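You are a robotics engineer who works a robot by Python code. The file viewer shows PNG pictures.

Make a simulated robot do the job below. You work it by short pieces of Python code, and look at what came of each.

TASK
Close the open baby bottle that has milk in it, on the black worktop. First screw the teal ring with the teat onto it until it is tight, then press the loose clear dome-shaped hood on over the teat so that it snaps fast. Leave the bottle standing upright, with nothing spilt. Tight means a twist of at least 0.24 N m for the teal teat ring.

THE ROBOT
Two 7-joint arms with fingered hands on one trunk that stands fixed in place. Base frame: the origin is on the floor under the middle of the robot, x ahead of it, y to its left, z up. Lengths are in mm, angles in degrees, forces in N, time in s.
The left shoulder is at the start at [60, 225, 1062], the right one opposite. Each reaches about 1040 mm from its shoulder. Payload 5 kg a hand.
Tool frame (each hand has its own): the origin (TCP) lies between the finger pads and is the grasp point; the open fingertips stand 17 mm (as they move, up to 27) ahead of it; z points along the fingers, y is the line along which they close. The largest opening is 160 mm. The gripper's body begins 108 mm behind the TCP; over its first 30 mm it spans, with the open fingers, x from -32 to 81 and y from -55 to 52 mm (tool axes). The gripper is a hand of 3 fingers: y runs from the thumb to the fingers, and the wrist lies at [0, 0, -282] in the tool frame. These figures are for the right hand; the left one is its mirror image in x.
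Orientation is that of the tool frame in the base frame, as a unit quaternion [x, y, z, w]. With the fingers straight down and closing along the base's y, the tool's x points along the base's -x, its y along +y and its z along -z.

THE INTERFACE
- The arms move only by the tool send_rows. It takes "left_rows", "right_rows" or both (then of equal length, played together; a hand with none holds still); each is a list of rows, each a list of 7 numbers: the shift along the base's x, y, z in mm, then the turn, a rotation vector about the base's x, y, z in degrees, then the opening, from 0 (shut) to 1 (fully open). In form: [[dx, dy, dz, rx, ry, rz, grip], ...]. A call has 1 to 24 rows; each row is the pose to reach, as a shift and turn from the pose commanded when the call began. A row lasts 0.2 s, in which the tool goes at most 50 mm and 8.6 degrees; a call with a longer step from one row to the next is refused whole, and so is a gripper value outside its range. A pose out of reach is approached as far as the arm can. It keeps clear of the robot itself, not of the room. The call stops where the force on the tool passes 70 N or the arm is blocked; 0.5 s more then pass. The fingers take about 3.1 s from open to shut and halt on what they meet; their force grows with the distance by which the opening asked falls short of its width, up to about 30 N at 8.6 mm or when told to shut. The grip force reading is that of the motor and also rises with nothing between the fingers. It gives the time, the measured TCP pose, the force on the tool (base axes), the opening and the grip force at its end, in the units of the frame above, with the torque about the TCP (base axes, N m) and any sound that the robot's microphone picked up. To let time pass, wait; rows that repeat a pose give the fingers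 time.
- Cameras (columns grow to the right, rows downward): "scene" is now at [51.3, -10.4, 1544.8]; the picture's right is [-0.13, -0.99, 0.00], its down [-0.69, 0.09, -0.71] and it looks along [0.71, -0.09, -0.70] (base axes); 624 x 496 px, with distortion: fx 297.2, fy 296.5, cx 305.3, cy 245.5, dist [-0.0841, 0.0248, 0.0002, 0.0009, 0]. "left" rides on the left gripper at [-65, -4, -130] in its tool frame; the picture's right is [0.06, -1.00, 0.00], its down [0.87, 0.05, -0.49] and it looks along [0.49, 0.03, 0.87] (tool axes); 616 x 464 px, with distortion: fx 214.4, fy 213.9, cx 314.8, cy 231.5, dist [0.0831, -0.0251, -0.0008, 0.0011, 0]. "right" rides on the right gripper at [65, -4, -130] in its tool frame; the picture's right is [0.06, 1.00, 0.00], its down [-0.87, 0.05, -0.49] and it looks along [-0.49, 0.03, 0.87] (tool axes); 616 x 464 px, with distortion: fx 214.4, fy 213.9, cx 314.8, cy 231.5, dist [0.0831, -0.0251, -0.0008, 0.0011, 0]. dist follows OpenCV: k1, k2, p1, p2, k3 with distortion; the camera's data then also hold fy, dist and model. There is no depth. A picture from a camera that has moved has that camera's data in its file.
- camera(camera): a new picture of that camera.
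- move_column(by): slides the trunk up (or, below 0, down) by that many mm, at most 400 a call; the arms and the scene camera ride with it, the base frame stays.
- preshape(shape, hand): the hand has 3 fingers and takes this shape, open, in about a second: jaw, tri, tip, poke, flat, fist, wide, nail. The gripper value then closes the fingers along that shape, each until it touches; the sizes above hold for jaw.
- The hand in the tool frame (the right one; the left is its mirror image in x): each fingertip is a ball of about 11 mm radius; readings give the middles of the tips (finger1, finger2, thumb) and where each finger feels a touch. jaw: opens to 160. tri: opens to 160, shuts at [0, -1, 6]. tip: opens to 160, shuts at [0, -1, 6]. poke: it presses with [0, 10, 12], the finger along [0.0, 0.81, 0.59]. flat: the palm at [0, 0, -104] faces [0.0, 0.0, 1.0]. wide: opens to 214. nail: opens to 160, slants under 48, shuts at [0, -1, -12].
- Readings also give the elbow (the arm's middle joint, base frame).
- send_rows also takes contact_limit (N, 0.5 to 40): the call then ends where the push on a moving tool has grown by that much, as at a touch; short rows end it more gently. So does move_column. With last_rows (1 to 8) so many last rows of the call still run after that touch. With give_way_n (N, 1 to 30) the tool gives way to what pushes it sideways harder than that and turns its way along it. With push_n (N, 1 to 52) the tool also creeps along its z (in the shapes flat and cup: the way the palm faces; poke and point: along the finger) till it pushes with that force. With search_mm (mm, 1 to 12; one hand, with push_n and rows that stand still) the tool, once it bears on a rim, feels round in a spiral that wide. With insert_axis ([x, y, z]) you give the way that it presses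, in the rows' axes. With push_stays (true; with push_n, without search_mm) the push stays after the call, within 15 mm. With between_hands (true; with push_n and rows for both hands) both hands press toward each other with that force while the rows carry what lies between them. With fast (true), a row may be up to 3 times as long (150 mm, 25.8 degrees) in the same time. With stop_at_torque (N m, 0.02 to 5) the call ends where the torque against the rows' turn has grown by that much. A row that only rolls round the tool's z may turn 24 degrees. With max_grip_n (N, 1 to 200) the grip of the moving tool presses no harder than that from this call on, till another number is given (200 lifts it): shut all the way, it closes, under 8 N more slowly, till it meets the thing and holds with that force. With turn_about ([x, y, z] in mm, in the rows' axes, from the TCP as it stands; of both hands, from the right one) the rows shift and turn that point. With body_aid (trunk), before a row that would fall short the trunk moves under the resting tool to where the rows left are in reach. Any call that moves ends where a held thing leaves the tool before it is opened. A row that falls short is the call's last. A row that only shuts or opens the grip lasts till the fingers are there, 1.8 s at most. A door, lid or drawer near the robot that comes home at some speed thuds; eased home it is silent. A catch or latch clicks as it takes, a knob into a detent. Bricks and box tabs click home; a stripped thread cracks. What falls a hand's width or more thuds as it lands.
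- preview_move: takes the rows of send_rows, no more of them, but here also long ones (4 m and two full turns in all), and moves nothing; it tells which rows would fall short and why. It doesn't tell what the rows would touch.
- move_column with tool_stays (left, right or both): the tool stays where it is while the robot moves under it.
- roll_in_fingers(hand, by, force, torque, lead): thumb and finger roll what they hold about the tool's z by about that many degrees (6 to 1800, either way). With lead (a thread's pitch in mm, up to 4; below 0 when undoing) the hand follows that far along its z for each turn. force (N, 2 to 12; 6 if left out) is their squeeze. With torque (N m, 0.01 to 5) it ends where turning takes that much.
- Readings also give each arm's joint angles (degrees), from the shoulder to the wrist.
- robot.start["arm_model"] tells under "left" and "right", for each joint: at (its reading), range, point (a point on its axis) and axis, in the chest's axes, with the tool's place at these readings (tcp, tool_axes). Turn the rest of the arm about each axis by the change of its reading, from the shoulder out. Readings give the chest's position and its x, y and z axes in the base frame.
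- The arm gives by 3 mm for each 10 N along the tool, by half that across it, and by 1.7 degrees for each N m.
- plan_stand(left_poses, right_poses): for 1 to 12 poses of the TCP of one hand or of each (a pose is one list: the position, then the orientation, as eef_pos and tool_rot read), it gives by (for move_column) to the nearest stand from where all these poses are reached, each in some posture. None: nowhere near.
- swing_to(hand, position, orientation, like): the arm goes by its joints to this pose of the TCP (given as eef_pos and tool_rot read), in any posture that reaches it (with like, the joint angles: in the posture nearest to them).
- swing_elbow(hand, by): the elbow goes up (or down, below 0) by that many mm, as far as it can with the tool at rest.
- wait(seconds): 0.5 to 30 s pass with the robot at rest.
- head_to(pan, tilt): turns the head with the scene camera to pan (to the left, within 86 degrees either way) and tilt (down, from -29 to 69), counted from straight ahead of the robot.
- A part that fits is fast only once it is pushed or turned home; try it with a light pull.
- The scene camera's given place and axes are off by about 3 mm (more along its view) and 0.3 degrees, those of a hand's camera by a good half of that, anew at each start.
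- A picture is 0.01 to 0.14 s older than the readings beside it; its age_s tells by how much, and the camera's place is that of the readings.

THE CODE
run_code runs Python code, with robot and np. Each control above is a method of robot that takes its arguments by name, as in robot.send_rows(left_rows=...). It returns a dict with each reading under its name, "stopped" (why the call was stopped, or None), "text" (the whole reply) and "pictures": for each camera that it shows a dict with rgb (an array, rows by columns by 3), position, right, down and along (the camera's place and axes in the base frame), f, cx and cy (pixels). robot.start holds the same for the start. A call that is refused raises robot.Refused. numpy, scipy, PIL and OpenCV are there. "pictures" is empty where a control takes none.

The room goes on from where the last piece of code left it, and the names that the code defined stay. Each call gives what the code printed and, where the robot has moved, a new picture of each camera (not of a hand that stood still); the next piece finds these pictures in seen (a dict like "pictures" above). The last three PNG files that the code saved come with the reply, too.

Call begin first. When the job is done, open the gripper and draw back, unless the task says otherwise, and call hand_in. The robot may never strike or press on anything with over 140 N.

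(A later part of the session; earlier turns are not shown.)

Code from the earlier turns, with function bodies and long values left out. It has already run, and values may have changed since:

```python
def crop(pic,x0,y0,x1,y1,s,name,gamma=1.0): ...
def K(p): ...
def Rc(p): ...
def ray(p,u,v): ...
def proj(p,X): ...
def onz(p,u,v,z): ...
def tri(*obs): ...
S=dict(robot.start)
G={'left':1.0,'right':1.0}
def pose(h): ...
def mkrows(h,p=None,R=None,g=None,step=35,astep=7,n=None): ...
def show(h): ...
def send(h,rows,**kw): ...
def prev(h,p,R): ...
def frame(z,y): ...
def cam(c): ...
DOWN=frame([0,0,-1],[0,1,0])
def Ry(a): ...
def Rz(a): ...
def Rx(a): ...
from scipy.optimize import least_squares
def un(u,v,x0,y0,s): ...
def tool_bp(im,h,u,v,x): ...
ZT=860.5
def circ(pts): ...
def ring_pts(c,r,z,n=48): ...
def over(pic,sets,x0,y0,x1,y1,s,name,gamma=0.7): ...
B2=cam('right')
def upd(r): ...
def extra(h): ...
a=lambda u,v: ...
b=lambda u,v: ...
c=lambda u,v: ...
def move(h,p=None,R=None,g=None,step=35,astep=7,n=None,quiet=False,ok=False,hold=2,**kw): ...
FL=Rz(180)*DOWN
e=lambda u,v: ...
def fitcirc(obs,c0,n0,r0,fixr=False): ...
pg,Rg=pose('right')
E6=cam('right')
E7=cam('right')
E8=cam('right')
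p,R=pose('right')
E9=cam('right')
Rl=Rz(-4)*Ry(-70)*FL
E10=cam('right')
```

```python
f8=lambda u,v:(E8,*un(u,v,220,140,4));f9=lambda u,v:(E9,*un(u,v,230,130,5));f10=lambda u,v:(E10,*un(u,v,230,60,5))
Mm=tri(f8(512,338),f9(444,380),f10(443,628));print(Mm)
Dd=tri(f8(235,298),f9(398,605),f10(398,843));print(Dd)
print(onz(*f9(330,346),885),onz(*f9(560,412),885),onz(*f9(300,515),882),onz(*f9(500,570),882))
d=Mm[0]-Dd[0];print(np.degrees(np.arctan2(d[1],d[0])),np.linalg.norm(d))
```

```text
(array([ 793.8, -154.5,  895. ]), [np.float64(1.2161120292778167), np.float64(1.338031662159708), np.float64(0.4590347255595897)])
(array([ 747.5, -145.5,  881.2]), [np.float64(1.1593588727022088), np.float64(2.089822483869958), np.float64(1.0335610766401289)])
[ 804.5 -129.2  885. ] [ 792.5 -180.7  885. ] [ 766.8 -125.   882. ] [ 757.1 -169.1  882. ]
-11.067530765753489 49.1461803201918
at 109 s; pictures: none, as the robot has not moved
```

```python
u=np.array([0.942,-0.192,0.276]);Mm=np.array([795.5,-154.5,892.]);Cg=Mm-13*u
Rl=Rz(-11.5)*Ry(-77)*FL
zt=Rl.as_matrix()[:,2]
pl=Cg-6*zt+[0,0,0.8]
print(pl,pl+Rl.apply([[15,43,6],[-15,43,6],[0,-43,6]]))
move('right',pl-45*zt+[0,0,12],Rl,step=12,astep=4,g=0.42)
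move('right',pl-10*zt+[0,0,3],Rl,step=5,contact_limit=3)
move('right',pl,Rl,step=3,contact_limit=3);extra('right')
F1=cam('right');crop(F1,220,140,440,320,4,'a.png',0.6)
crop(cam('scene'),260,200,380,330,7,'b.png',0.6)
```

```text
[ 777.5 -150.8  890.6] [[ 778.  -194.8  903.8]
 [ 771.4 -193.5  874.6]
 [ 791.8 -109.9  889.2]]
right t 109.8 p [ 733.3 -143.3  913.7] z [0.957, -0.19, -0.219] y [-0.196, -0.981, -0.004] F [0.2, -0.1, -0.1] T [0.01, -0.03, 0.03] open 66.3 gf 0.0 J [-28.5, 68.7, -21.6, 116.6, 56.3, -88.4, 115.6] stop None
right t 111.9 p [ 767.5 -149.3  894.8] z [0.954, -0.199, -0.225] y [-0.203, -0.979, 0.006] F [-0.1, -0.4, 0.8] T [-0.02, 0.0, 0.0] open 66.3 gf 0.0 J [-26.0, 71.3, -21.9, 109.4, 53.9, -83.2, 111.5] stop None
right t 113.3 p [ 777.6 -151.   891.8] z [0.955, -0.19, -0.226] y [-0.196, -0.981, -0.003] F [0.4, -0.3, 0.3] T [0.02, -0.01, 0.01] open 66.3 gf 0.0 J [-25.0, 71.8, -22.0, 107.7, 52.2, -82.0, 111.2] stop None
   tips [[15.0, 43.8, 6.4], [-15.8, 44.2, 5.3], [-0.2, -45.3, 4.7]] touch None
    right joints allow a turn about the tool's z of: [160.0, -350.0]
at 113 s; pictures: scene, right, a.png, b.png
```

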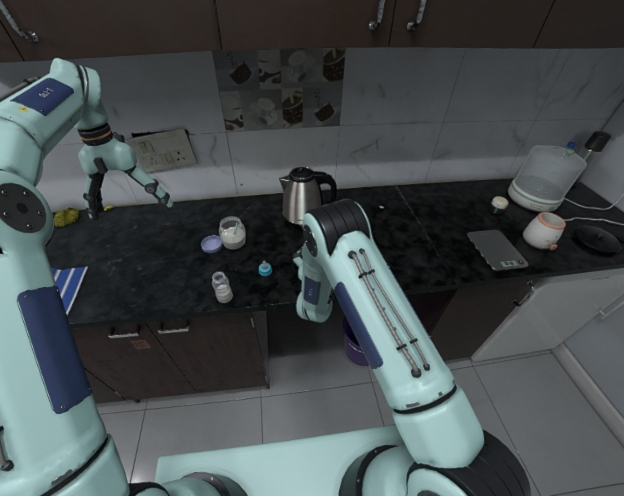

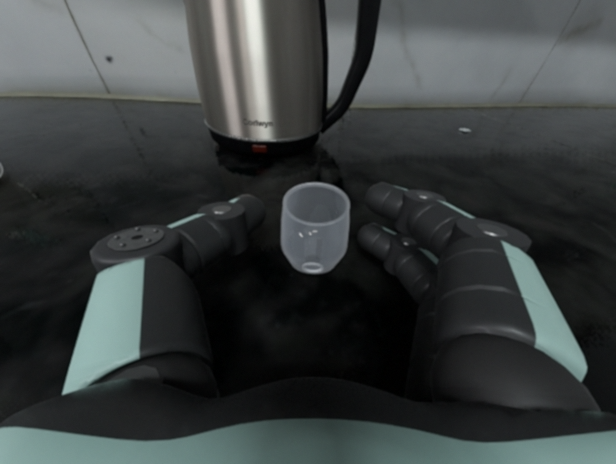

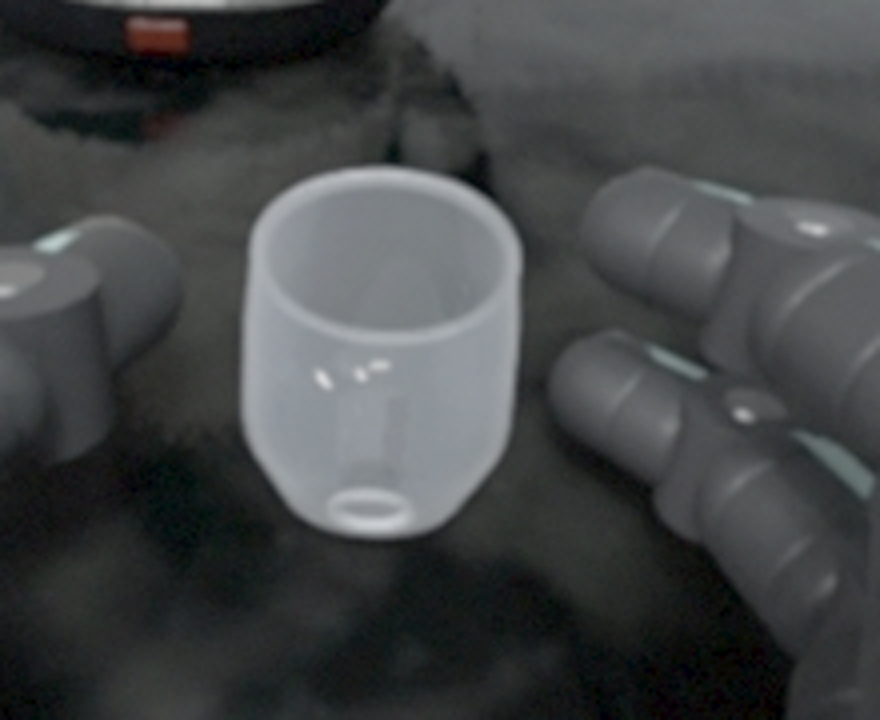

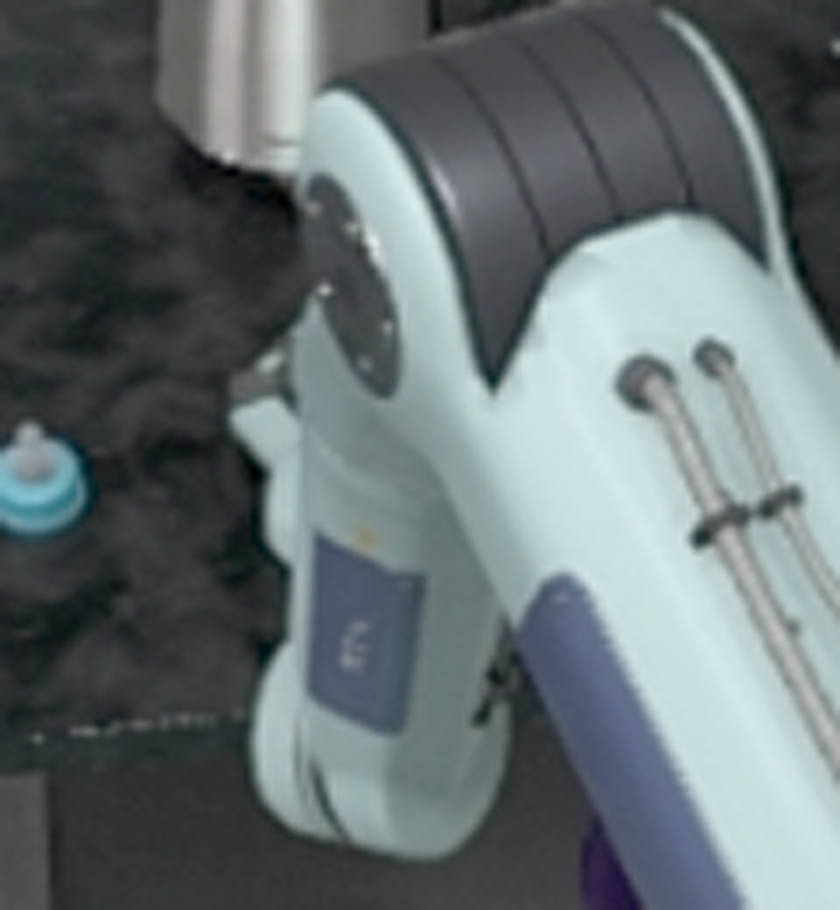

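```python
b2=lambda u,v:(B2,*un(u,v,220,120,4))
pts=[(252,285),(270,238),(320,203),(385,193),(450,205),(500,240),(522,290),(490,345),(440,370),(385,377),(320,362),(272,328)]
cc,dd=circ([onz(*b2(*q),ZT) for q in pts]);print('mouth',cc,dd)
o,d=ray(*b2(380,527));t=((np.r_[cc]-o[:2])@d[:2])/(d[:2]@d[:2]);print('top',o+t*d)
def fitobj(pic,rimpts,top,r,L,c0,n0):
    rs=[ray(pic,*q) for q in rimpts];ot,dt=ray(pic,*top)
    n0=np.array(n0,float);n0/=np.linalg.norm(n0);u=np.cross(n0,[0.31,0.52,0.8]);u/=np.linalg.norm(u);v=np.cross(n0,u)
    def nn(x): n=n0+x[3]*u+x[4]*v;return n/np.linalg.norm(n)
    def f(x):
        n=nn(x);res=[]
        for o,d in rs:
            X=o+d*((x[:3]-o)@n)/(d@n);w=X-x[:3];rr=np.linalg.norm(w);Q=x[:3]+w*r/rr
            tg=np.cross(n,w/rr);m=np.cross(tg,d);m/=np.linalg.norm(m);res.append((Q-o)@m)
        res+=list(2*np.cross(x[:3]+L*n-ot,dt));return np.array(res)
    s=least_squares(f,[*c0,0,0]);return s.x[:3],nn(s.x),np.sqrt(np.mean(s.fun**2))
send('right',[[0,0,0,0,0,0,0]]*3,max_grip_n=3);show('right');extra('right')
F2=cam('right');crop(F2,220,140,440,320,4,'a.png',0.6)
```

```text
mouth [ 884.1 -167.3] 51.9
top [ 884.  -167.2  908.7]
right t 115.2 p [ 777.6 -150.9  891.9] z [0.955, -0.192, -0.226] y [-0.197, -0.98, -0.002] F [0.0, 0.9, -0.1] T [-0.01, -0.02, -0.01] open 40.8 gf 3.0 J [-25.0, 71.8, -22.0, 107.7, 52.2, -82.0, 111.2] stop None
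   tips [[15.2, 30.7, 6.1], [-15.7, 31.7, 7.2], [0.2, -31.9, 4.4]] touch [[12.2, 22.1, 7.2], [-12.4, 24.0, 4.9], [-0.8, -22.4, 5.0]]
    right joints allow a turn about the tool's z of: [160.0, -350.0]
at 115 s; pictures: scene, right, a.png
```

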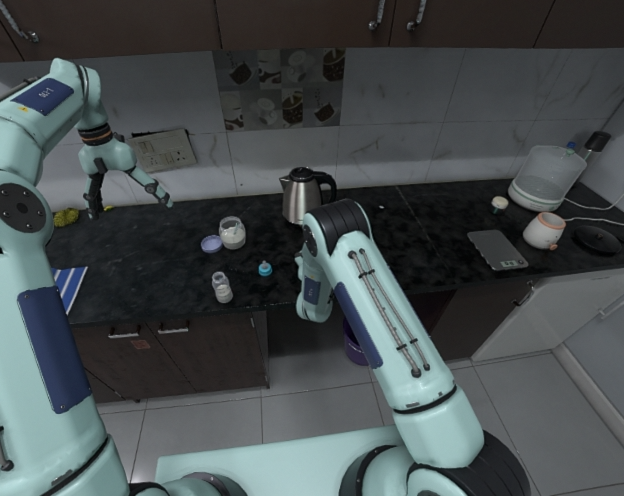

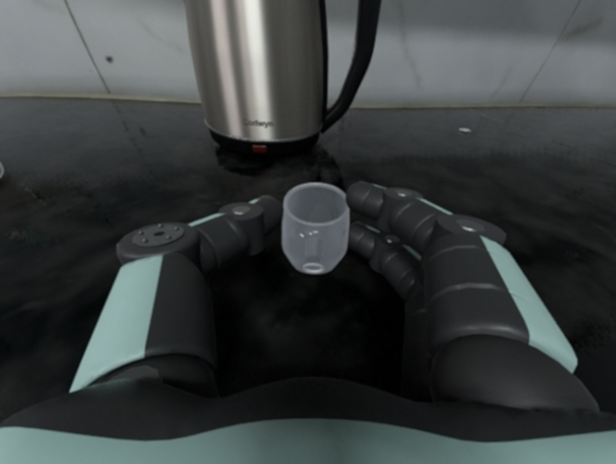

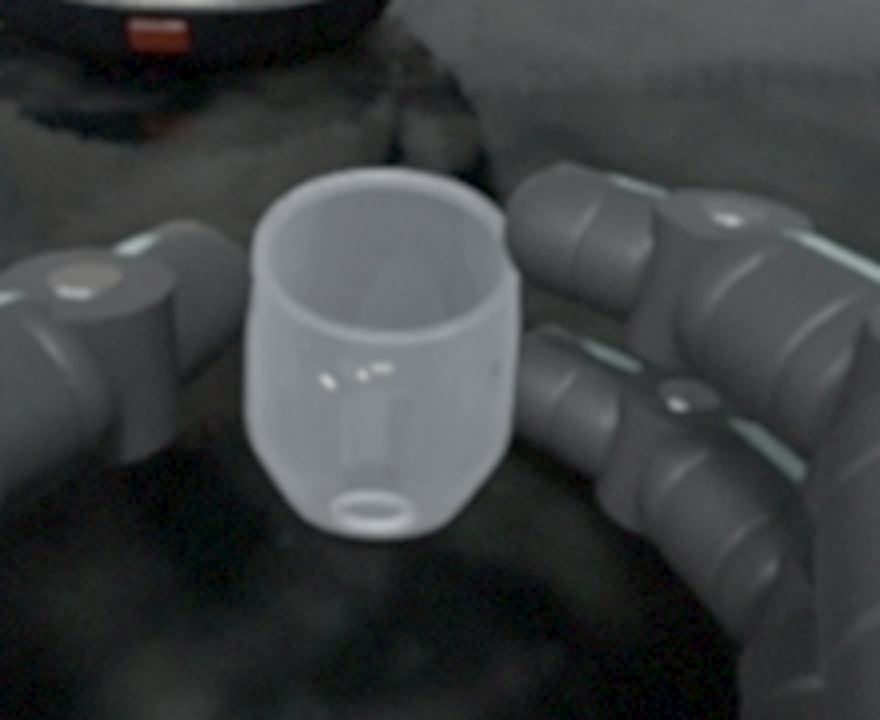

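```python
pg,Rg=pose('right')
rim=[un(*q,220,140,4) for q in [(252,245),(275,203),(325,175),(385,168),(445,178),(495,210),(490,312),(445,335),(390,343),(330,330),(280,300)]]
cH,nH,e=fitobj(F2,rim,un(374,511,220,140,4),25.5,48.2,Mm,-u)
print(cH,np.round(nH,3).tolist(),e)
cHt=Rg.inv().apply(cH-pg);nHt=Rg.inv().apply(nH);print(cHt,np.round(nHt,3).tolist(),np.degrees(np.arctan2(nHt[0],-nHt[2])))
def hood_low(p,R):
    c=p+R.apply(cHt);n=R.apply(nHt);return c[2]-25.5*np.sqrt(1-n[2]**2)
def place(R,xy,z):  # put ball-plane centre at xy,z
    return np.array([*xy,z])-R.apply([0,0,6])
R1=Ry(30)*Rg
move('right',place(Rg,(783,-152),896),Rg,step=3)
move('right',place(R1,(770,-150),896),R1,step=4,astep=2.5);extra('right');print(hood_low(*pose('right')))
F3=cam('right');crop(F3,220,140,440,320,4,'a.png',0.6)
```

```text
[ 795.6 -155.2  891.2] [-0.934, 0.206, -0.292] 0.3832093102684704
[ 3.5  0.7 18.2] [-0.501, -0.018, -0.865] -30.064167708810402
right t 116.2 p [ 776.9 -150.1  898.1] z [0.955, -0.192, -0.226] y [-0.197, -0.98, -0.002] F [-0.1, 0.1, 0.1] T [0.02, 0.0, -0.02] open 42.0 gf 3.3 J [-25.3, 71.0, -22.0, 108.1, 52.1, -81.6, 110.8] stop None
right t 119.3 p [ 767.  -149.9  897. ] z [0.71, -0.193, -0.677] y [-0.173, -0.98, 0.099] F [-0.2, -0.5, -0.1] T [0.01, -0.05, 0.01] open 42.0 gf 3.4 J [-32.0, 58.9, -28.3, 104.0, 56.8, -28.0, 67.1] stop None
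   tips [[15.2, 30.7, 6.1], [-15.2, 32.0, 6.1], [-0.2, -31.8, 4.6]] touch [[11.8, 21.4, 8.8], [-11.5, 24.4, 5.4], [0.0, -21.9, 5.4]]
    right joints allow a turn about the tool's z of: [130.0, -360.0]
862.4134421326937
at 119 s; pictures: scene, right, a.png
```

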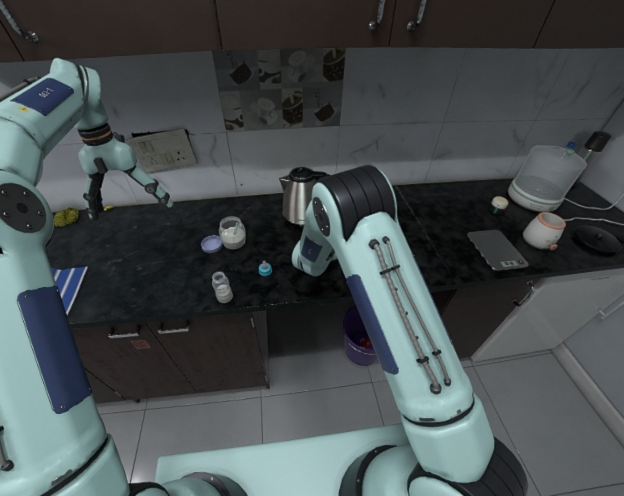

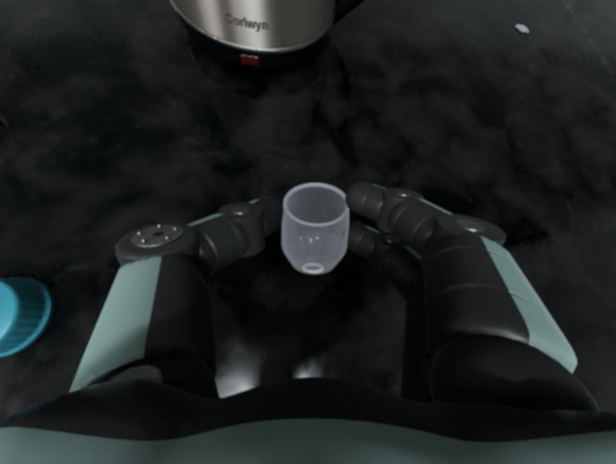

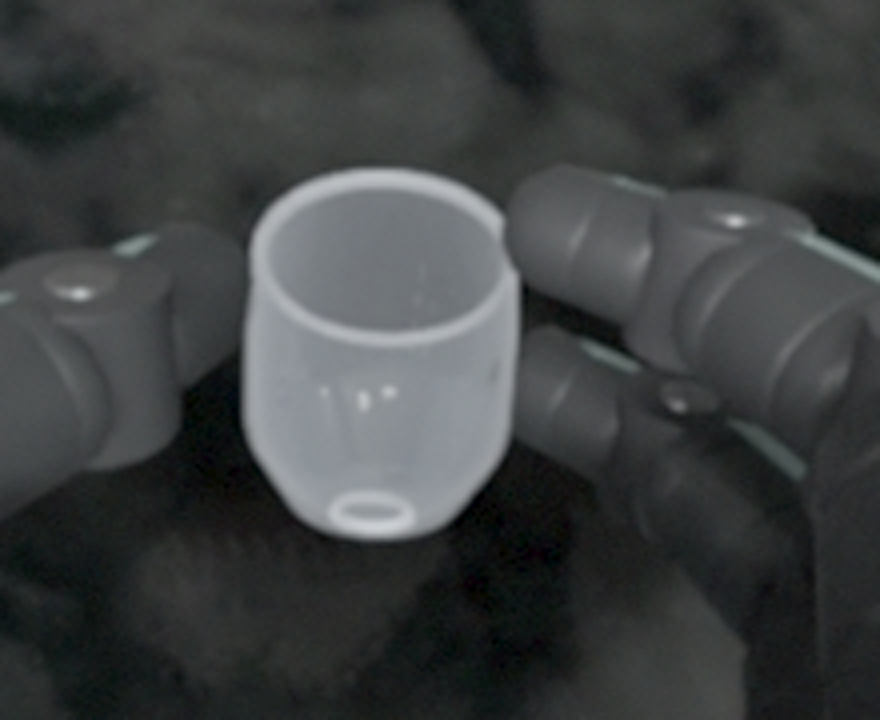

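```python
R2=Ry(-15)*FL;R3=Rz(75)*FL;R4=Rz(160)*Ry(19)*FL
print(robot.plan_stand(left_poses=[[705,-78,878,*DOWN.as_quat()],[705,-78,1000,*DOWN.as_quat()]])['text'])
move('right',place(R2,(740,-140),896),R2,step=5,astep=2.5);extra('right');print(hood_low(*pose('right')))
move('right',place(R3,(715,-110),892),R3,step=5,astep=4);extra('right');print(hood_low(*pose('right')))
move('right',place(R4,(705,-78),885),R4,step=5,astep=4.5);extra('right');print(hood_low(*pose('right')))
F4=cam('right');crop(F4,220,140,440,320,4,'a.png',0.6)
```

```text
by: None
right t 122.5 p [ 737.1 -139.8  902.6] z [0.262, 0.001, -0.965] y [0.004, -1.0, 0.001] F [-0.5, -0.3, 0.0] T [0.0, -0.02, 0.01] open 42.0 gf 2.7 J [-40.7, 68.3, -58.2, 85.3, 37.7, 46.3, 51.5] stop None
   tips [[15.2, 30.7, 6.1], [-15.2, 32.0, 6.1], [-0.2, -31.8, 4.6]] touch [[12.2, 20.9, 7.6], [-11.8, 24.4, 5.4], [-0.4, -22.4, 5.9]]
    right joints allow a turn about the tool's z of: [140.0, -290.0]
867.8345206323336
right t 127.0 p [ 717.1 -109.7  899.7] z [-0.003, -0.002, -1.0] y [0.964, -0.265, -0.002] F [0.9, 0.3, 0.8] T [-0.02, 0.0, -0.01] open 42.0 gf 3.3 J [-30.7, 66.9, -41.9, 68.9, 3.5, 67.0, -5.8] stop None
   tips [[15.2, 30.7, 6.1], [-15.2, 32.0, 6.1], [-0.2, -31.8, 4.6]] touch [[12.0, 20.9, 7.9], [-12.1, 23.5, 5.5], [0.1, -21.5, 4.9]]
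    right joints allow a turn about the tool's z of: [230.0, -200.0]
868.7710762150037
right t 131.7 p [701.9 -76.2 887.8] z [0.302, -0.107, -0.947] y [0.339, 0.941, 0.002] F [-0.2, 0.0, 1.3] T [-0.01, 0.0, -0.01] open 42.0 gf 3.2 J [-36.7, 59.1, -30.6, 91.3, -18.1, 30.0, -50.1] stop None
   tips [[15.2, 30.7, 6.1], [-15.2, 32.0, 6.1], [-0.2, -31.8, 4.6]] touch [[11.7, 21.0, 8.0], [-11.8, 23.5, 5.4], [0.1, -22.3, 5.2]]
    right joints allow a turn about the tool's z of: [300.0, -150.0]
864.3731834912276
at 132 s; pictures: scene, right, a.png
```

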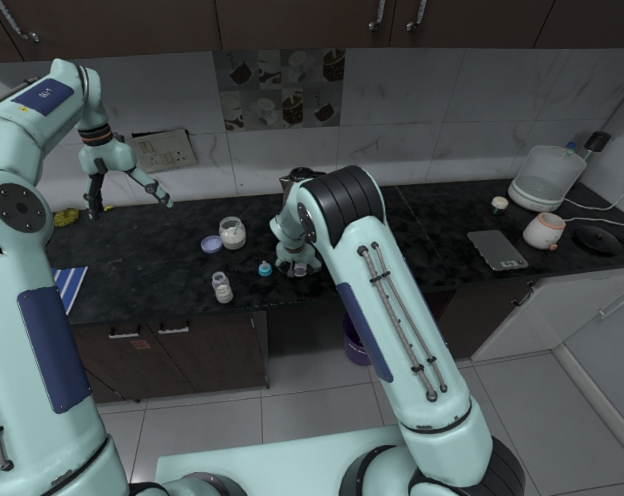

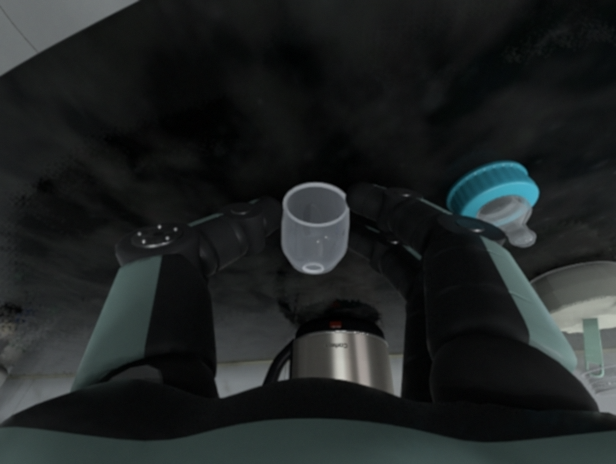

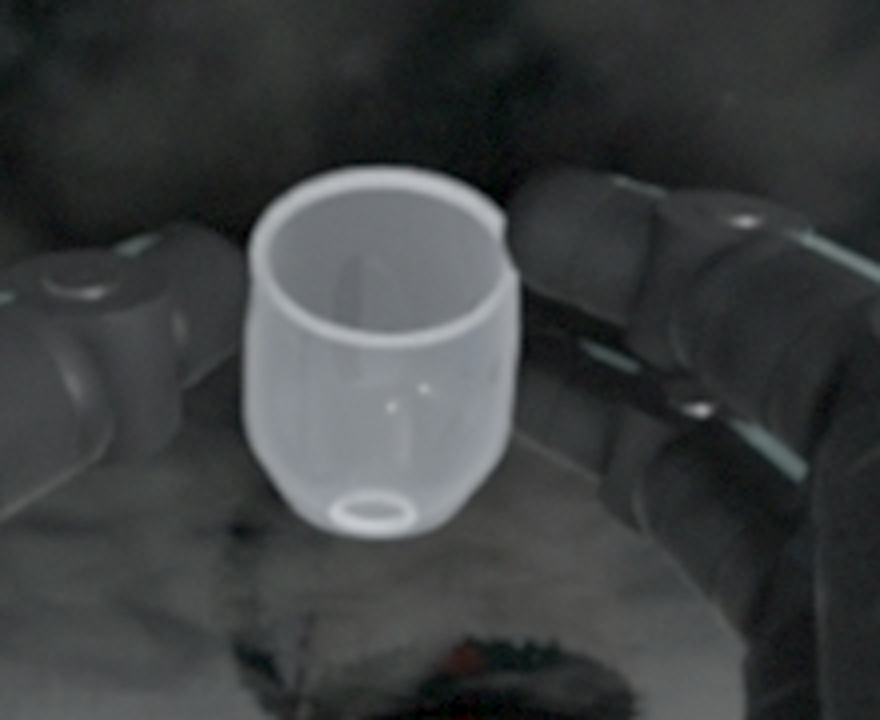

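```python
sc=seen['scene'];print([onz(sc,u,v,ZT) for u,v in ((150,316),(230,310),(300,302))])
for xy in ((690,-60),(675,-60),(665,-60),(660,-75),(650,-75),(731,35)):
    print(xy,[robot.plan_stand(left_poses=[[*xy,880,*R.as_quat()],[*xy,960,*R.as_quat()]])['text'] for R in (DOWN,FL,Rz(90)*DOWN,Rz(-90)*DOWN)])
```

```text
[array([597. , 405. , 860.5]), array([590.8, 155.9, 860.5]), array([593.7, -63.8, 860.5])]
(690, -60) ['by: None', 'by: None', 'by: None', 'by: None']
(675, -60) ['by: None', 'by: None', 'by: None', 'by: None']
(665, -60) ['by: None', 'by: None', 'by: None', 'by: None']
(660, -75) ['by: None', 'by: None', 'by: None', 'by: None']
(650, -75) ['by: None', 'by: None', 'by: None', 'by: None']
(731, 35) ['by: 0.0', 'by: 0.0', 'by: 0.0', 'by: 0.0']
at 132 s; pictures: scene
```

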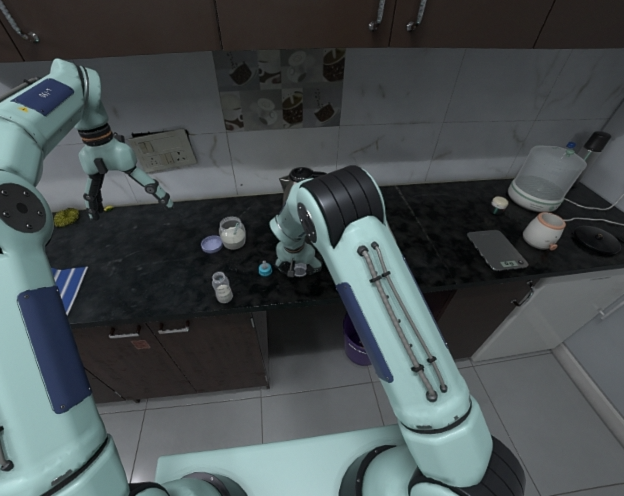

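```python
p,R=pose('right')
move('right',[697,-72,p[2]-9],R,step=1,contact_limit=1.2,ok=True);extra('right');print(hood_low(*pose('right')))
send('right',[[0,0,0,0,0,0,g] for g in (0.29,0.29,0.29,0.31,0.33,0.36,0.39,0.42,0.42)]);extra('right')
F5=cam('right');crop(F5,220,140,440,320,4,'a.png',0.6)
```

```text
right t 134.0 p [699.  -75.  883.5] z [0.301, -0.109, -0.947] y [0.341, 0.94, 0.0] F [0.9, 0.1, 1.2] T [0.01, 0.03, 0.01] open 42.0 gf 3.0 J [-36.9, 59.4, -30.7, 91.7, -18.0, 29.3, -49.5] stop stopped in row 9 (right hand): the force on the tool changed by as much as was asked; the commanded pose now lies on the row's line, as far along as the tool got
   tips [[15.2, 30.7, 6.1], [-15.2, 32.0, 6.1], [-0.2, -31.8, 4.6]] touch [[16.2, 24.2, 11.8], [-11.3, 24.1, 5.2], [-0.2, -21.6, 5.8]]
    right joints allow a turn about the tool's z of: [300.0, -150.0]
860.0836007041959
   tips [[15.3, 47.1, 6.4], [-14.6, 44.2, 6.2], [-0.4, -44.9, 4.7]] touch [[21.0, 48.3, 18.7], None, None]
    right joints allow a turn about the tool's z of: [300.0, -150.0]
at 138 s; pictures: scene, right, a.png
```

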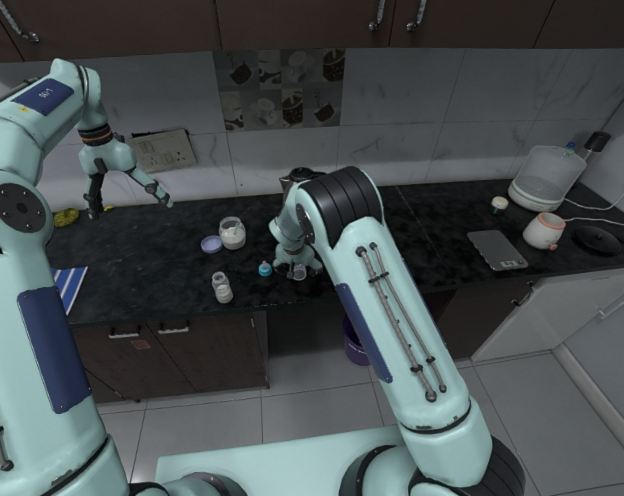

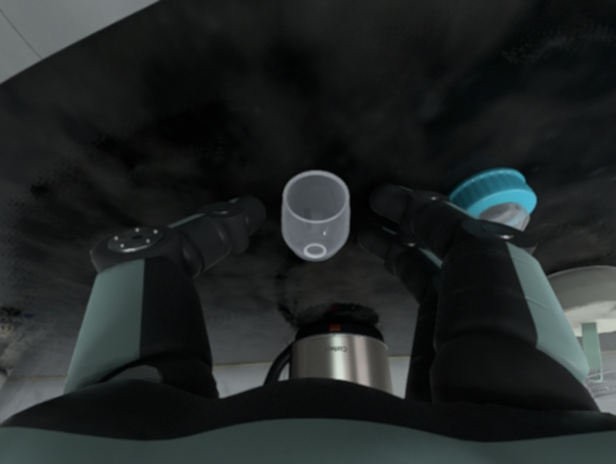

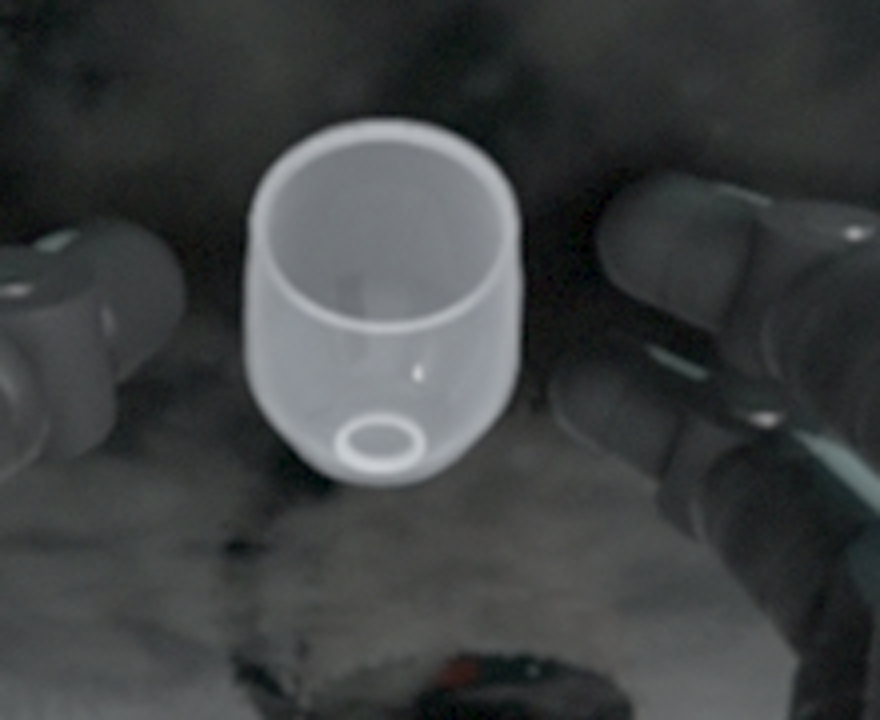

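```python
f5=lambda u,v:(F5,*un(u,v,220,140,4))
hoodxy,dd=circ([onz(*f5(*q),ZT) for q in [(250,220),(275,160),(325,128),(385,118),(445,128),(497,165),(520,225),(490,295),(440,325),(385,333),(325,320),(275,285)]]);print(hoodxy,dd)
p,R=pose('right')
move('right',p+[0,0,25],R,step=8)
move('right',[660,-110,1000],DOWN,step=25)
move('right',[620,-130,1010],Rz(-90)*DOWN,astep=8,hold=0)
move('right',[600,-130,1010],Rz(-179.9)*DOWN,astep=8,hold=0)
for az in (35,45,55):
    Rb=Rz(az)*Ry(-82)*FL;zt=Rb.as_matrix()[:,2]
    print(az,robot.plan_stand(right_poses=[[*(np.array([645,178,900])-d*zt),*Rb.as_quat()] for d in (0,130)])['text'])
print(robot.plan_stand(left_poses=[[*hoodxy,878,*DOWN.as_quat()],[*hoodxy,960,*DOWN.as_quat()]])['text'])
Rb=Rz(45)*Ry(-82)*FL;zt=Rb.as_matrix()[:,2]
prev('right',[530,60,990],Rb)
```

```text
[702.3 -74.2] 51.7
right t 138.8 p [699.1 -73.8 910.8] z [0.301, -0.109, -0.947] y [0.341, 0.94, 0.0] F [0.8, -0.9, -0.3] T [0.0, 0.02, -0.05] open 66.9 gf 0.1 J [-38.0, 56.9, -30.9, 91.8, -19.0, 32.2, -50.6] stop None
right t 140.6 p [ 657.3 -111.2  998.6] z [0.002, 0.0, -1.0] y [-0.004, 1.0, -0.0] F [0.2, 0.6, -0.7] T [0.0, 0.0, -0.02] open 67.0 gf 0.2 J [-24.5, 46.3, -17.2, 82.4, -27.0, 67.0, -91.5] stop None
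right t 143.4 p [ 623.3 -129.8 1011.7] z [-0.001, 0.004, -1.0] y [1.0, -0.008, -0.001] F [0.2, -0.8, 0.1] T [0.0, -0.01, 0.0] open 67.0 gf 0.1 J [-40.3, 46.1, -41.9, 91.1, -6.1, 63.9, -16.0] stop None
right t 146.1 p [ 598.9 -128.  1008.6] z [0.002, 0.002, -1.0] y [0.0, -1.0, -0.002] F [-0.2, -0.9, 0.2] T [-0.01, -0.04, -0.02] open 67.0 gf 0.0 J [-54.5, 56.8, -66.3, 96.6, 17.0, 68.8, 52.9] stop None
35 by: 0.0
45 by: 0.0
55 by: 0.0
by: 0.0
every row is in reach
right fingertips at the last pose, as now bent (base frame): [[568.0, 32.0, 1004.0], [564.0, 29.0, 974.0], [502.0, 93.0, 989.0]]
at 146 s; pictures: scene, right
```

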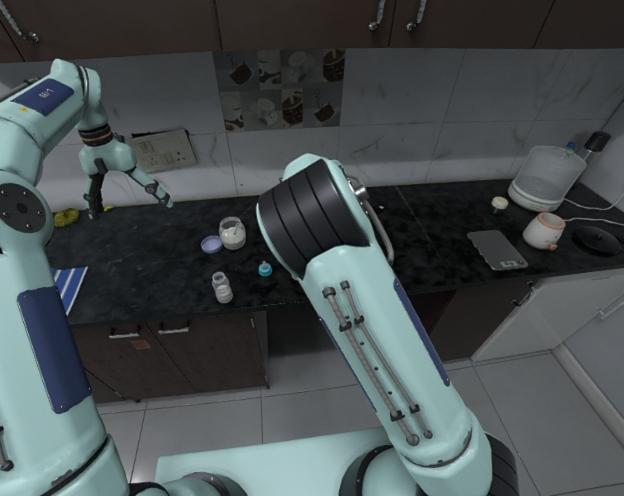

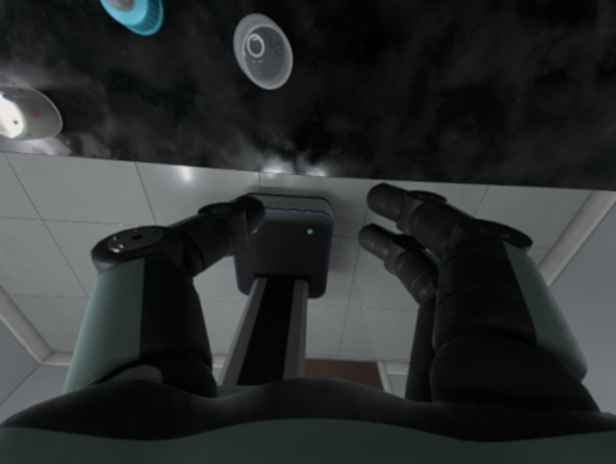

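```python
move('right',[580,-10,1000],Rb,astep=6,g=0.65)
print(S['right_elbow'])
move('right',[545,78,930],Rb,step=20)
print(S['right_elbow'])
H1=cam('right');crop(H1,220,40,420,260,4,'a.png',0.7)
```

```text
right t 150.8 p [ 581.1  -13.6 1000.9] z [0.701, 0.698, -0.146] y [0.706, -0.708, 0.005] F [0.8, -1.1, 0.7] T [0.02, -0.03, 0.01] open 99.9 gf 0.1 J [46.3, 63.1, 45.3, 138.4, -19.7, -53.2, 46.4] stop None
[333.5, -507.4, 1224.4]
right t 152.7 p [545.   78.8 929.8] z [0.703, 0.698, -0.137] y [0.704, -0.71, -0.0] F [0.0, -0.1, -0.2] T [-0.02, -0.02, -0.02] open 100.2 gf 0.1 J [36.5, 81.9, 39.1, 135.3, -13.0, -69.6, 38.5] stop None
[397.7, -439.1, 1110.3]
at 153 s; pictures: scene, right, a.png
```

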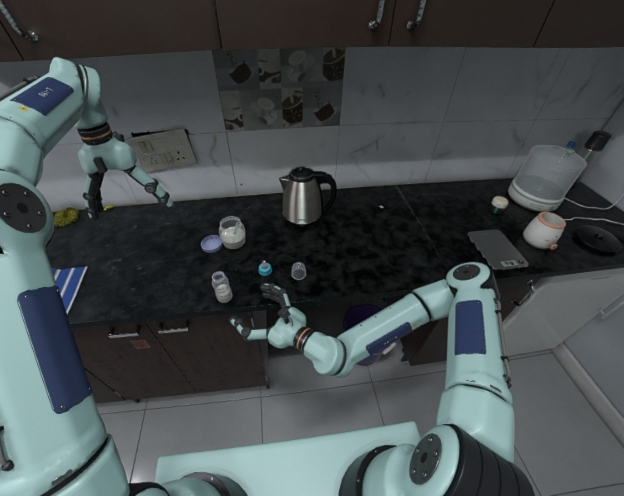

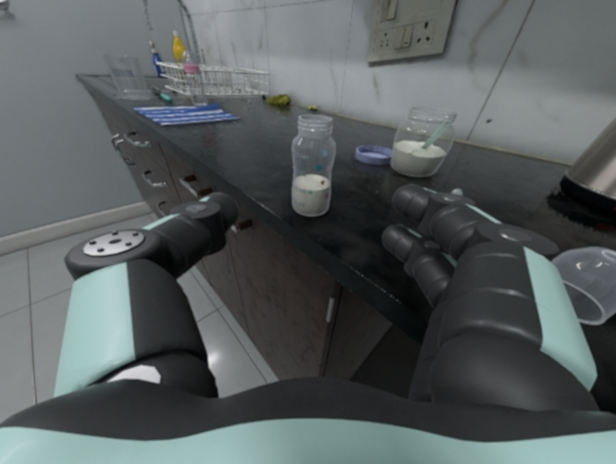

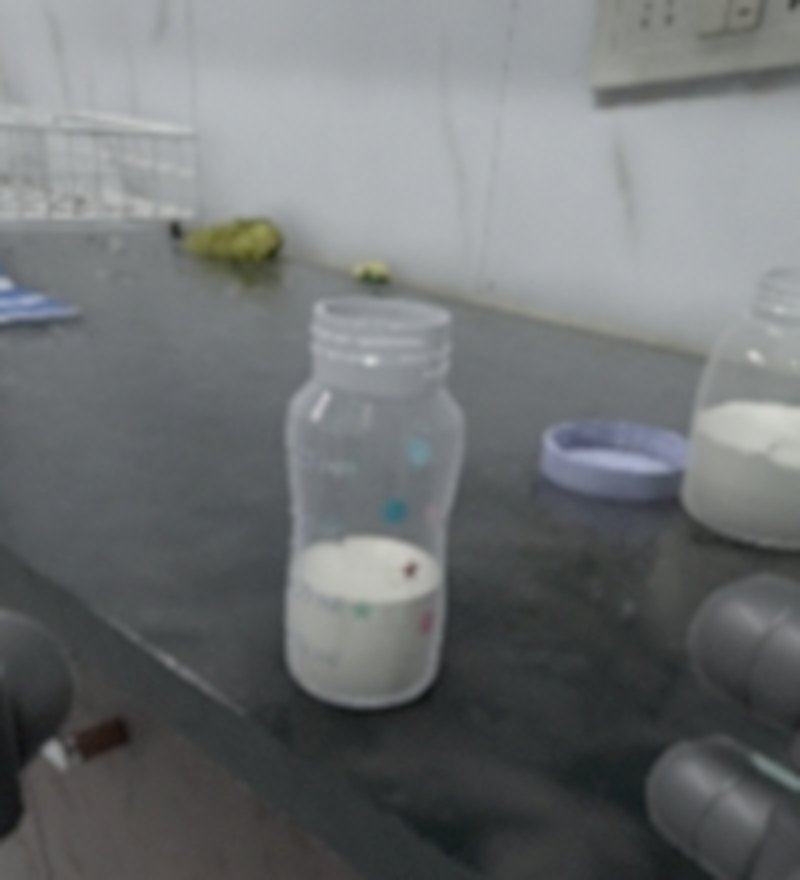

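```python
h1=lambda u,v:(H1,*un(u,v,220,40,4))
print(circ([onz(*h1(*q),ZT+2) for q in [(288,665),(310,695),(365,710),(415,697),(438,670)]]))
move('left',[690,180,1080],DOWN,g=0.6)
L1=cam('left');crop(L1,230,120,410,300,5,'a.png',0.7)
```

```text
(array([637.5, 174.8]), 51.0)
left t 154.8 p [ 691.2  177.6 1080.8] z [0.0, -0.002, -1.0] y [0.0, 1.0, -0.002] F [0.1, -0.1, 0.5] T [0.0, -0.02, 0.01] open 93.2 gf 0.0 J [-13.9, 42.4, -6.6, 69.9, -40.9, 85.3, 79.8] stop None
at 155 s; pictures: scene, left, a.png
```

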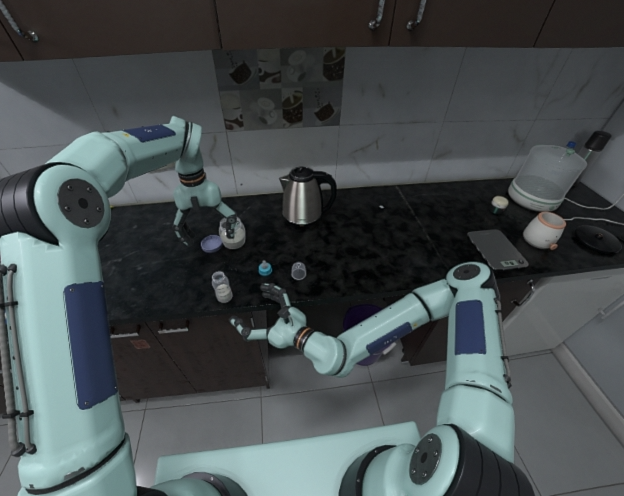

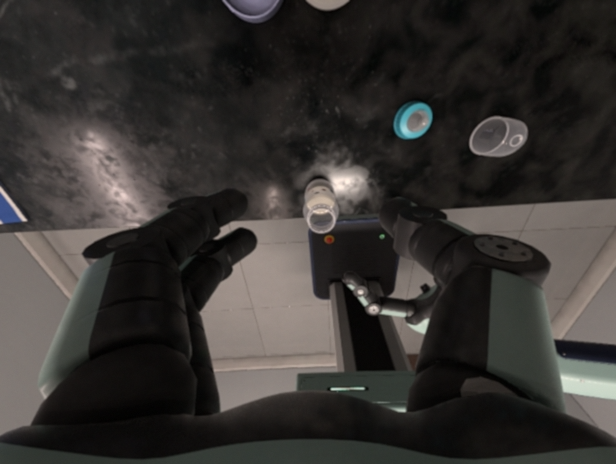

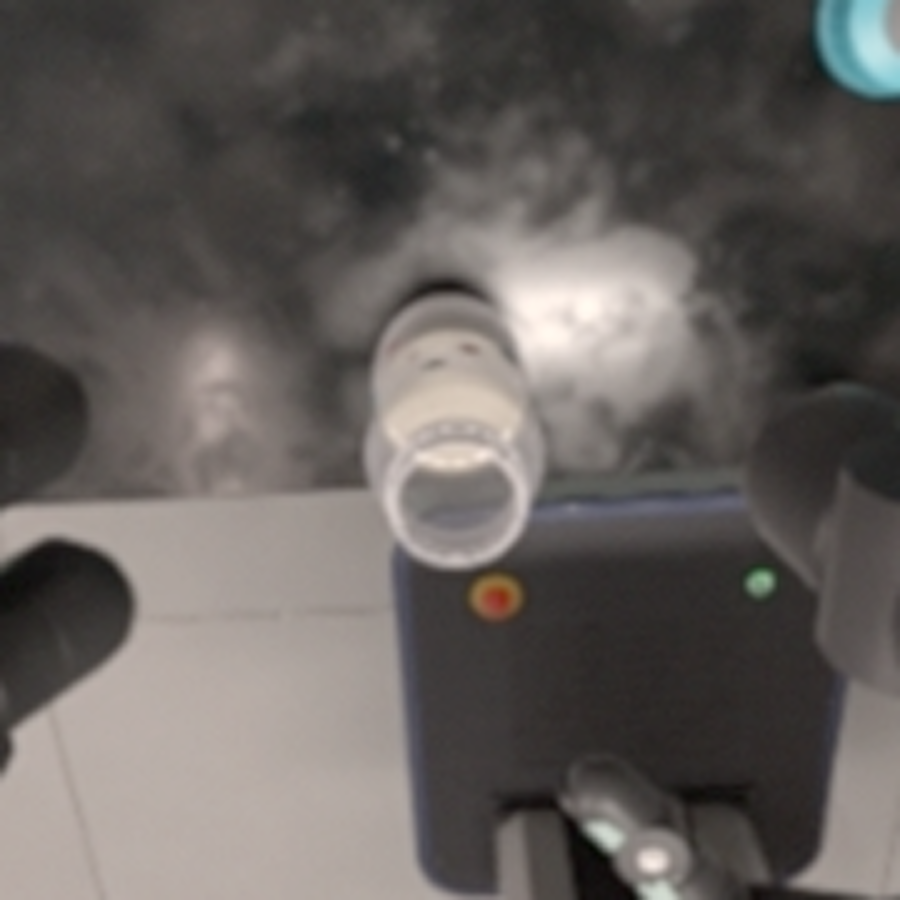

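```python
l1=lambda u,v:(L1,*un(u,v,230,120,5))
X,e=tri(h1(383,311),l1(458,506));print(X,e)
def prof(o1,o2,axy):
    out=[]
    for ob in (o1,o2):
        o,d=ray(*ob);t=((np.array(axy)-o[:2])@d[:2])/(d[:2]@d[:2]);Q=o+t*d;out.append(Q)
    return round((out[0][2]+out[1][2])/2,1),round(np.linalg.norm(out[0][:2]-out[1][:2]),1),(out[0][:2]+out[1][:2])/2
for l,r_ in (((315,307),(452,317)),((311,330),(452,340)),((312,372),(447,380)),((289,410),(464,425)),((290,470),(458,480)),((294,530),(446,540)),((289,590),(446,600)),((286,650),(441,660))):
    print(prof(h1(*l),h1(*r_),X[:2]))
print(onz(*l1(388,500),X[2]),onz(*l1(528,508),X[2]),onz(*l1(400,502),X[2]),onz(*l1(516,508),X[2]))
print(onz(L1,419.5,121,ZT+38),onz(L1,412,120,ZT+5))
```

```text
[636.2 172.9 970.1] [np.float64(0.2746868640254887), np.float64(0.2746868640253692)]
(np.float64(970.2), np.float64(35.4), array([635.2, 172.1]))
(np.float64(964.9), np.float64(37.0), array([635. , 172.1]))
(np.float64(955.1), np.float64(36.4), array([635.1, 172.1]))
(np.float64(944.9), np.float64(48.5), array([634.3, 171.5]))
(np.float64(929.3), np.float64(48.5), array([634.4, 171.4]))
(np.float64(911.3), np.float64(46.0), array([634.4, 171.7]))
(np.float64(891.8), np.float64(49.7), array([634.4, 171.2]))
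(np.float64(870.2), np.float64(51.5), array([634.1, 171.2]))
[639.2 190.  970.1] [634.7 155.3 970.1] [638.4 187.  970.1] [634.9 158.3 970.1]
[732.3  43.2 898.5] [731.8  39.8 865.5]
at 155 s; pictures: none, as the robot has not moved
```

```python
move('left',[731,38,1040],DOWN,g=0.45)
L2=cam('left')
move('left',[731,38,945],DOWN,step=15)
L3=cam('left');crop(L3,250,110,390,250,6,'a.png',0.8);crop(L2,265,110,375,220,8,'b.png',0.8)
print([l for l in S['text'].split('\n') if 'allow' in l])
```

```text
left t 156.5 p [ 729.2   37.  1038.4] z [0.0, 0.0, -1.0] y [0.0, 1.0, 0.0] F [-0.5, 0.2, -0.4] T [0.0, 0.0, -0.02] open 71.1 gf 0.1 J [-21.2, 58.9, -5.2, 52.5, -41.7, 90.2, 86.3] stop None
left t 158.4 p [732.4  41.7 944.4] z [0.0, -0.002, -1.0] y [0.0, 1.0, -0.002] F [-0.6, -0.4, 0.5] T [-0.01, -0.01, -0.01] open 71.3 gf 0.1 J [-18.3, 63.6, -4.9, 57.4, -38.2, 77.5, 91.6] stop None
["left joints allow a turn about the tool's z of: [270.0, -150.0]"]
at 158 s; pictures: scene, left, a.png, b.png
```

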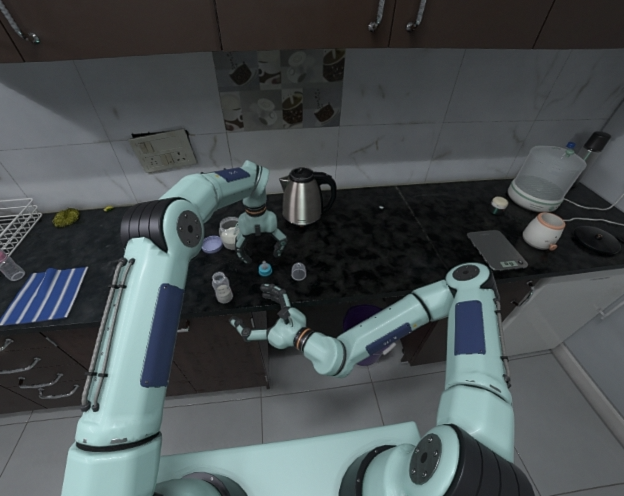

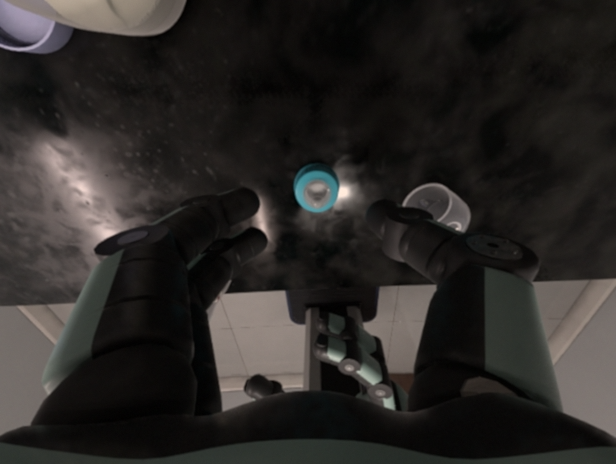

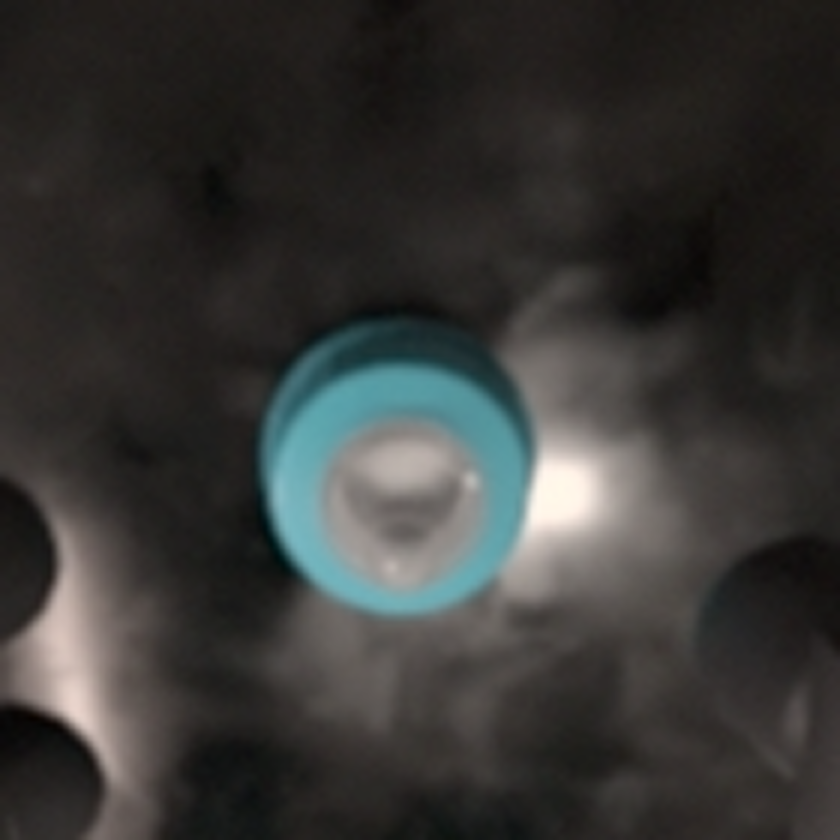

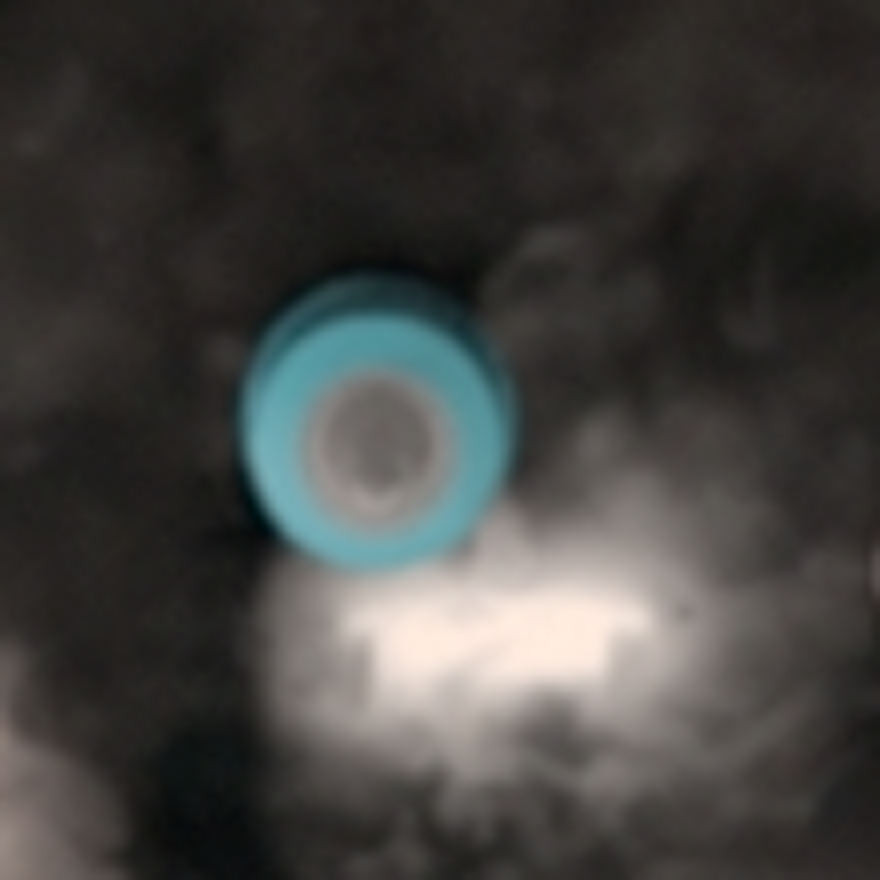

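```python
l3=lambda u,v:(L3,*un(u,v,250,110,6));l2=lambda u,v:(L2,*un(u,v,265,110,8))
p,R=pose('left')
c1,d1=circ([onz(*l3(*q),ZT+19) for q in [(272,490),(305,400),(400,361),(492,400),(529,490),(492,580),(400,616),(310,580)]])
c2,d2=circ([onz(*l3(*q),ZT+2) for q in [(259,455),(300,358),(400,314),(497,358),(537,455)]])
print(c1,d1,c2,d2,'rel',c1-p[:2],c2-p[:2])
print(circ([onz(*l2(*q),ZT+19) for q in [(247,440),(285,350),(377,311),(465,350),(505,440),(465,535),(375,574),(285,535)]]))
rel=(c1+c2)/2-p[:2]
def rel_move(h,d,rv=(0,0,0),g=None,n=None,step=10,hold=2,ok=False,quiet=False,**kw):
    d=np.array(d,float);rv=np.array(rv,float)
    if g is None: g=G[h]
    if n is None: n=int(max(1,np.ceil(np.linalg.norm(d)/step),np.ceil(np.linalg.norm(rv)/7)))
    rows=[[*(d*i/n),*(rv*i/n),g] for i in range(1,n+1)];rows+=[rows[-1]]*hold
    r=send(h,rows,**kw)
    if not quiet or r['stopped']: show(h)
    if r['stopped'] and not ok: raise RuntimeError(r['stopped'])
    return r
rel_move('left',[rel[0],rel[1]-1.3,890-p[2]],g=0.38,step=8)
rel_move('left',[0,0,-18],step=1.5,contact_limit=2,ok=True);extra('left')
L4=cam('left');crop(L4,220,140,440,320,4,'a.png',0.7)
```

```text
[730.8  40. ] 41.0 [731.2  40.2] 46.5 rel [-1.6 -1.7] [-1.2 -1.5]
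(array([732.1,  41.4]), 41.5)
left t 160.5 p [730.3  38.1 891.1] z [0.0, -0.002, -1.0] y [0.0, 1.0, -0.002] F [-0.4, 0.3, -0.9] T [0.01, 0.01, 0.03] open 60.1 gf 0.1 J [-16.9, 66.8, -4.1, 59.1, -37.7, 71.5, 95.0] stop None
left t 163.0 p [729.9  38.2 880. ] z [0.0, -0.002, -1.0] y [0.0, 1.0, -0.002] F [-1.0, 0.9, 0.6] T [0.02, 0.0, 0.04] open 60.5 gf 0.1 J [-16.7, 67.8, -4.2, 59.0, -37.4, 70.2, 95.6] stop stopped in row 10 (left hand): the force on the tool changed by as much as was asked; the commanded pose now lies on the row's line, as far along as the tool got
   tips [[-14.9, 41.4, 5.0], [15.5, 41.2, 6.2], [-0.1, -42.2, 4.9]] touch [[-15.9, 41.7, 18.4], [15.1, 40.9, 19.4], None]
    left joints allow a turn about the tool's z of: [280.0, -130.0]
at 163 s; pictures: scene, left, a.png
```

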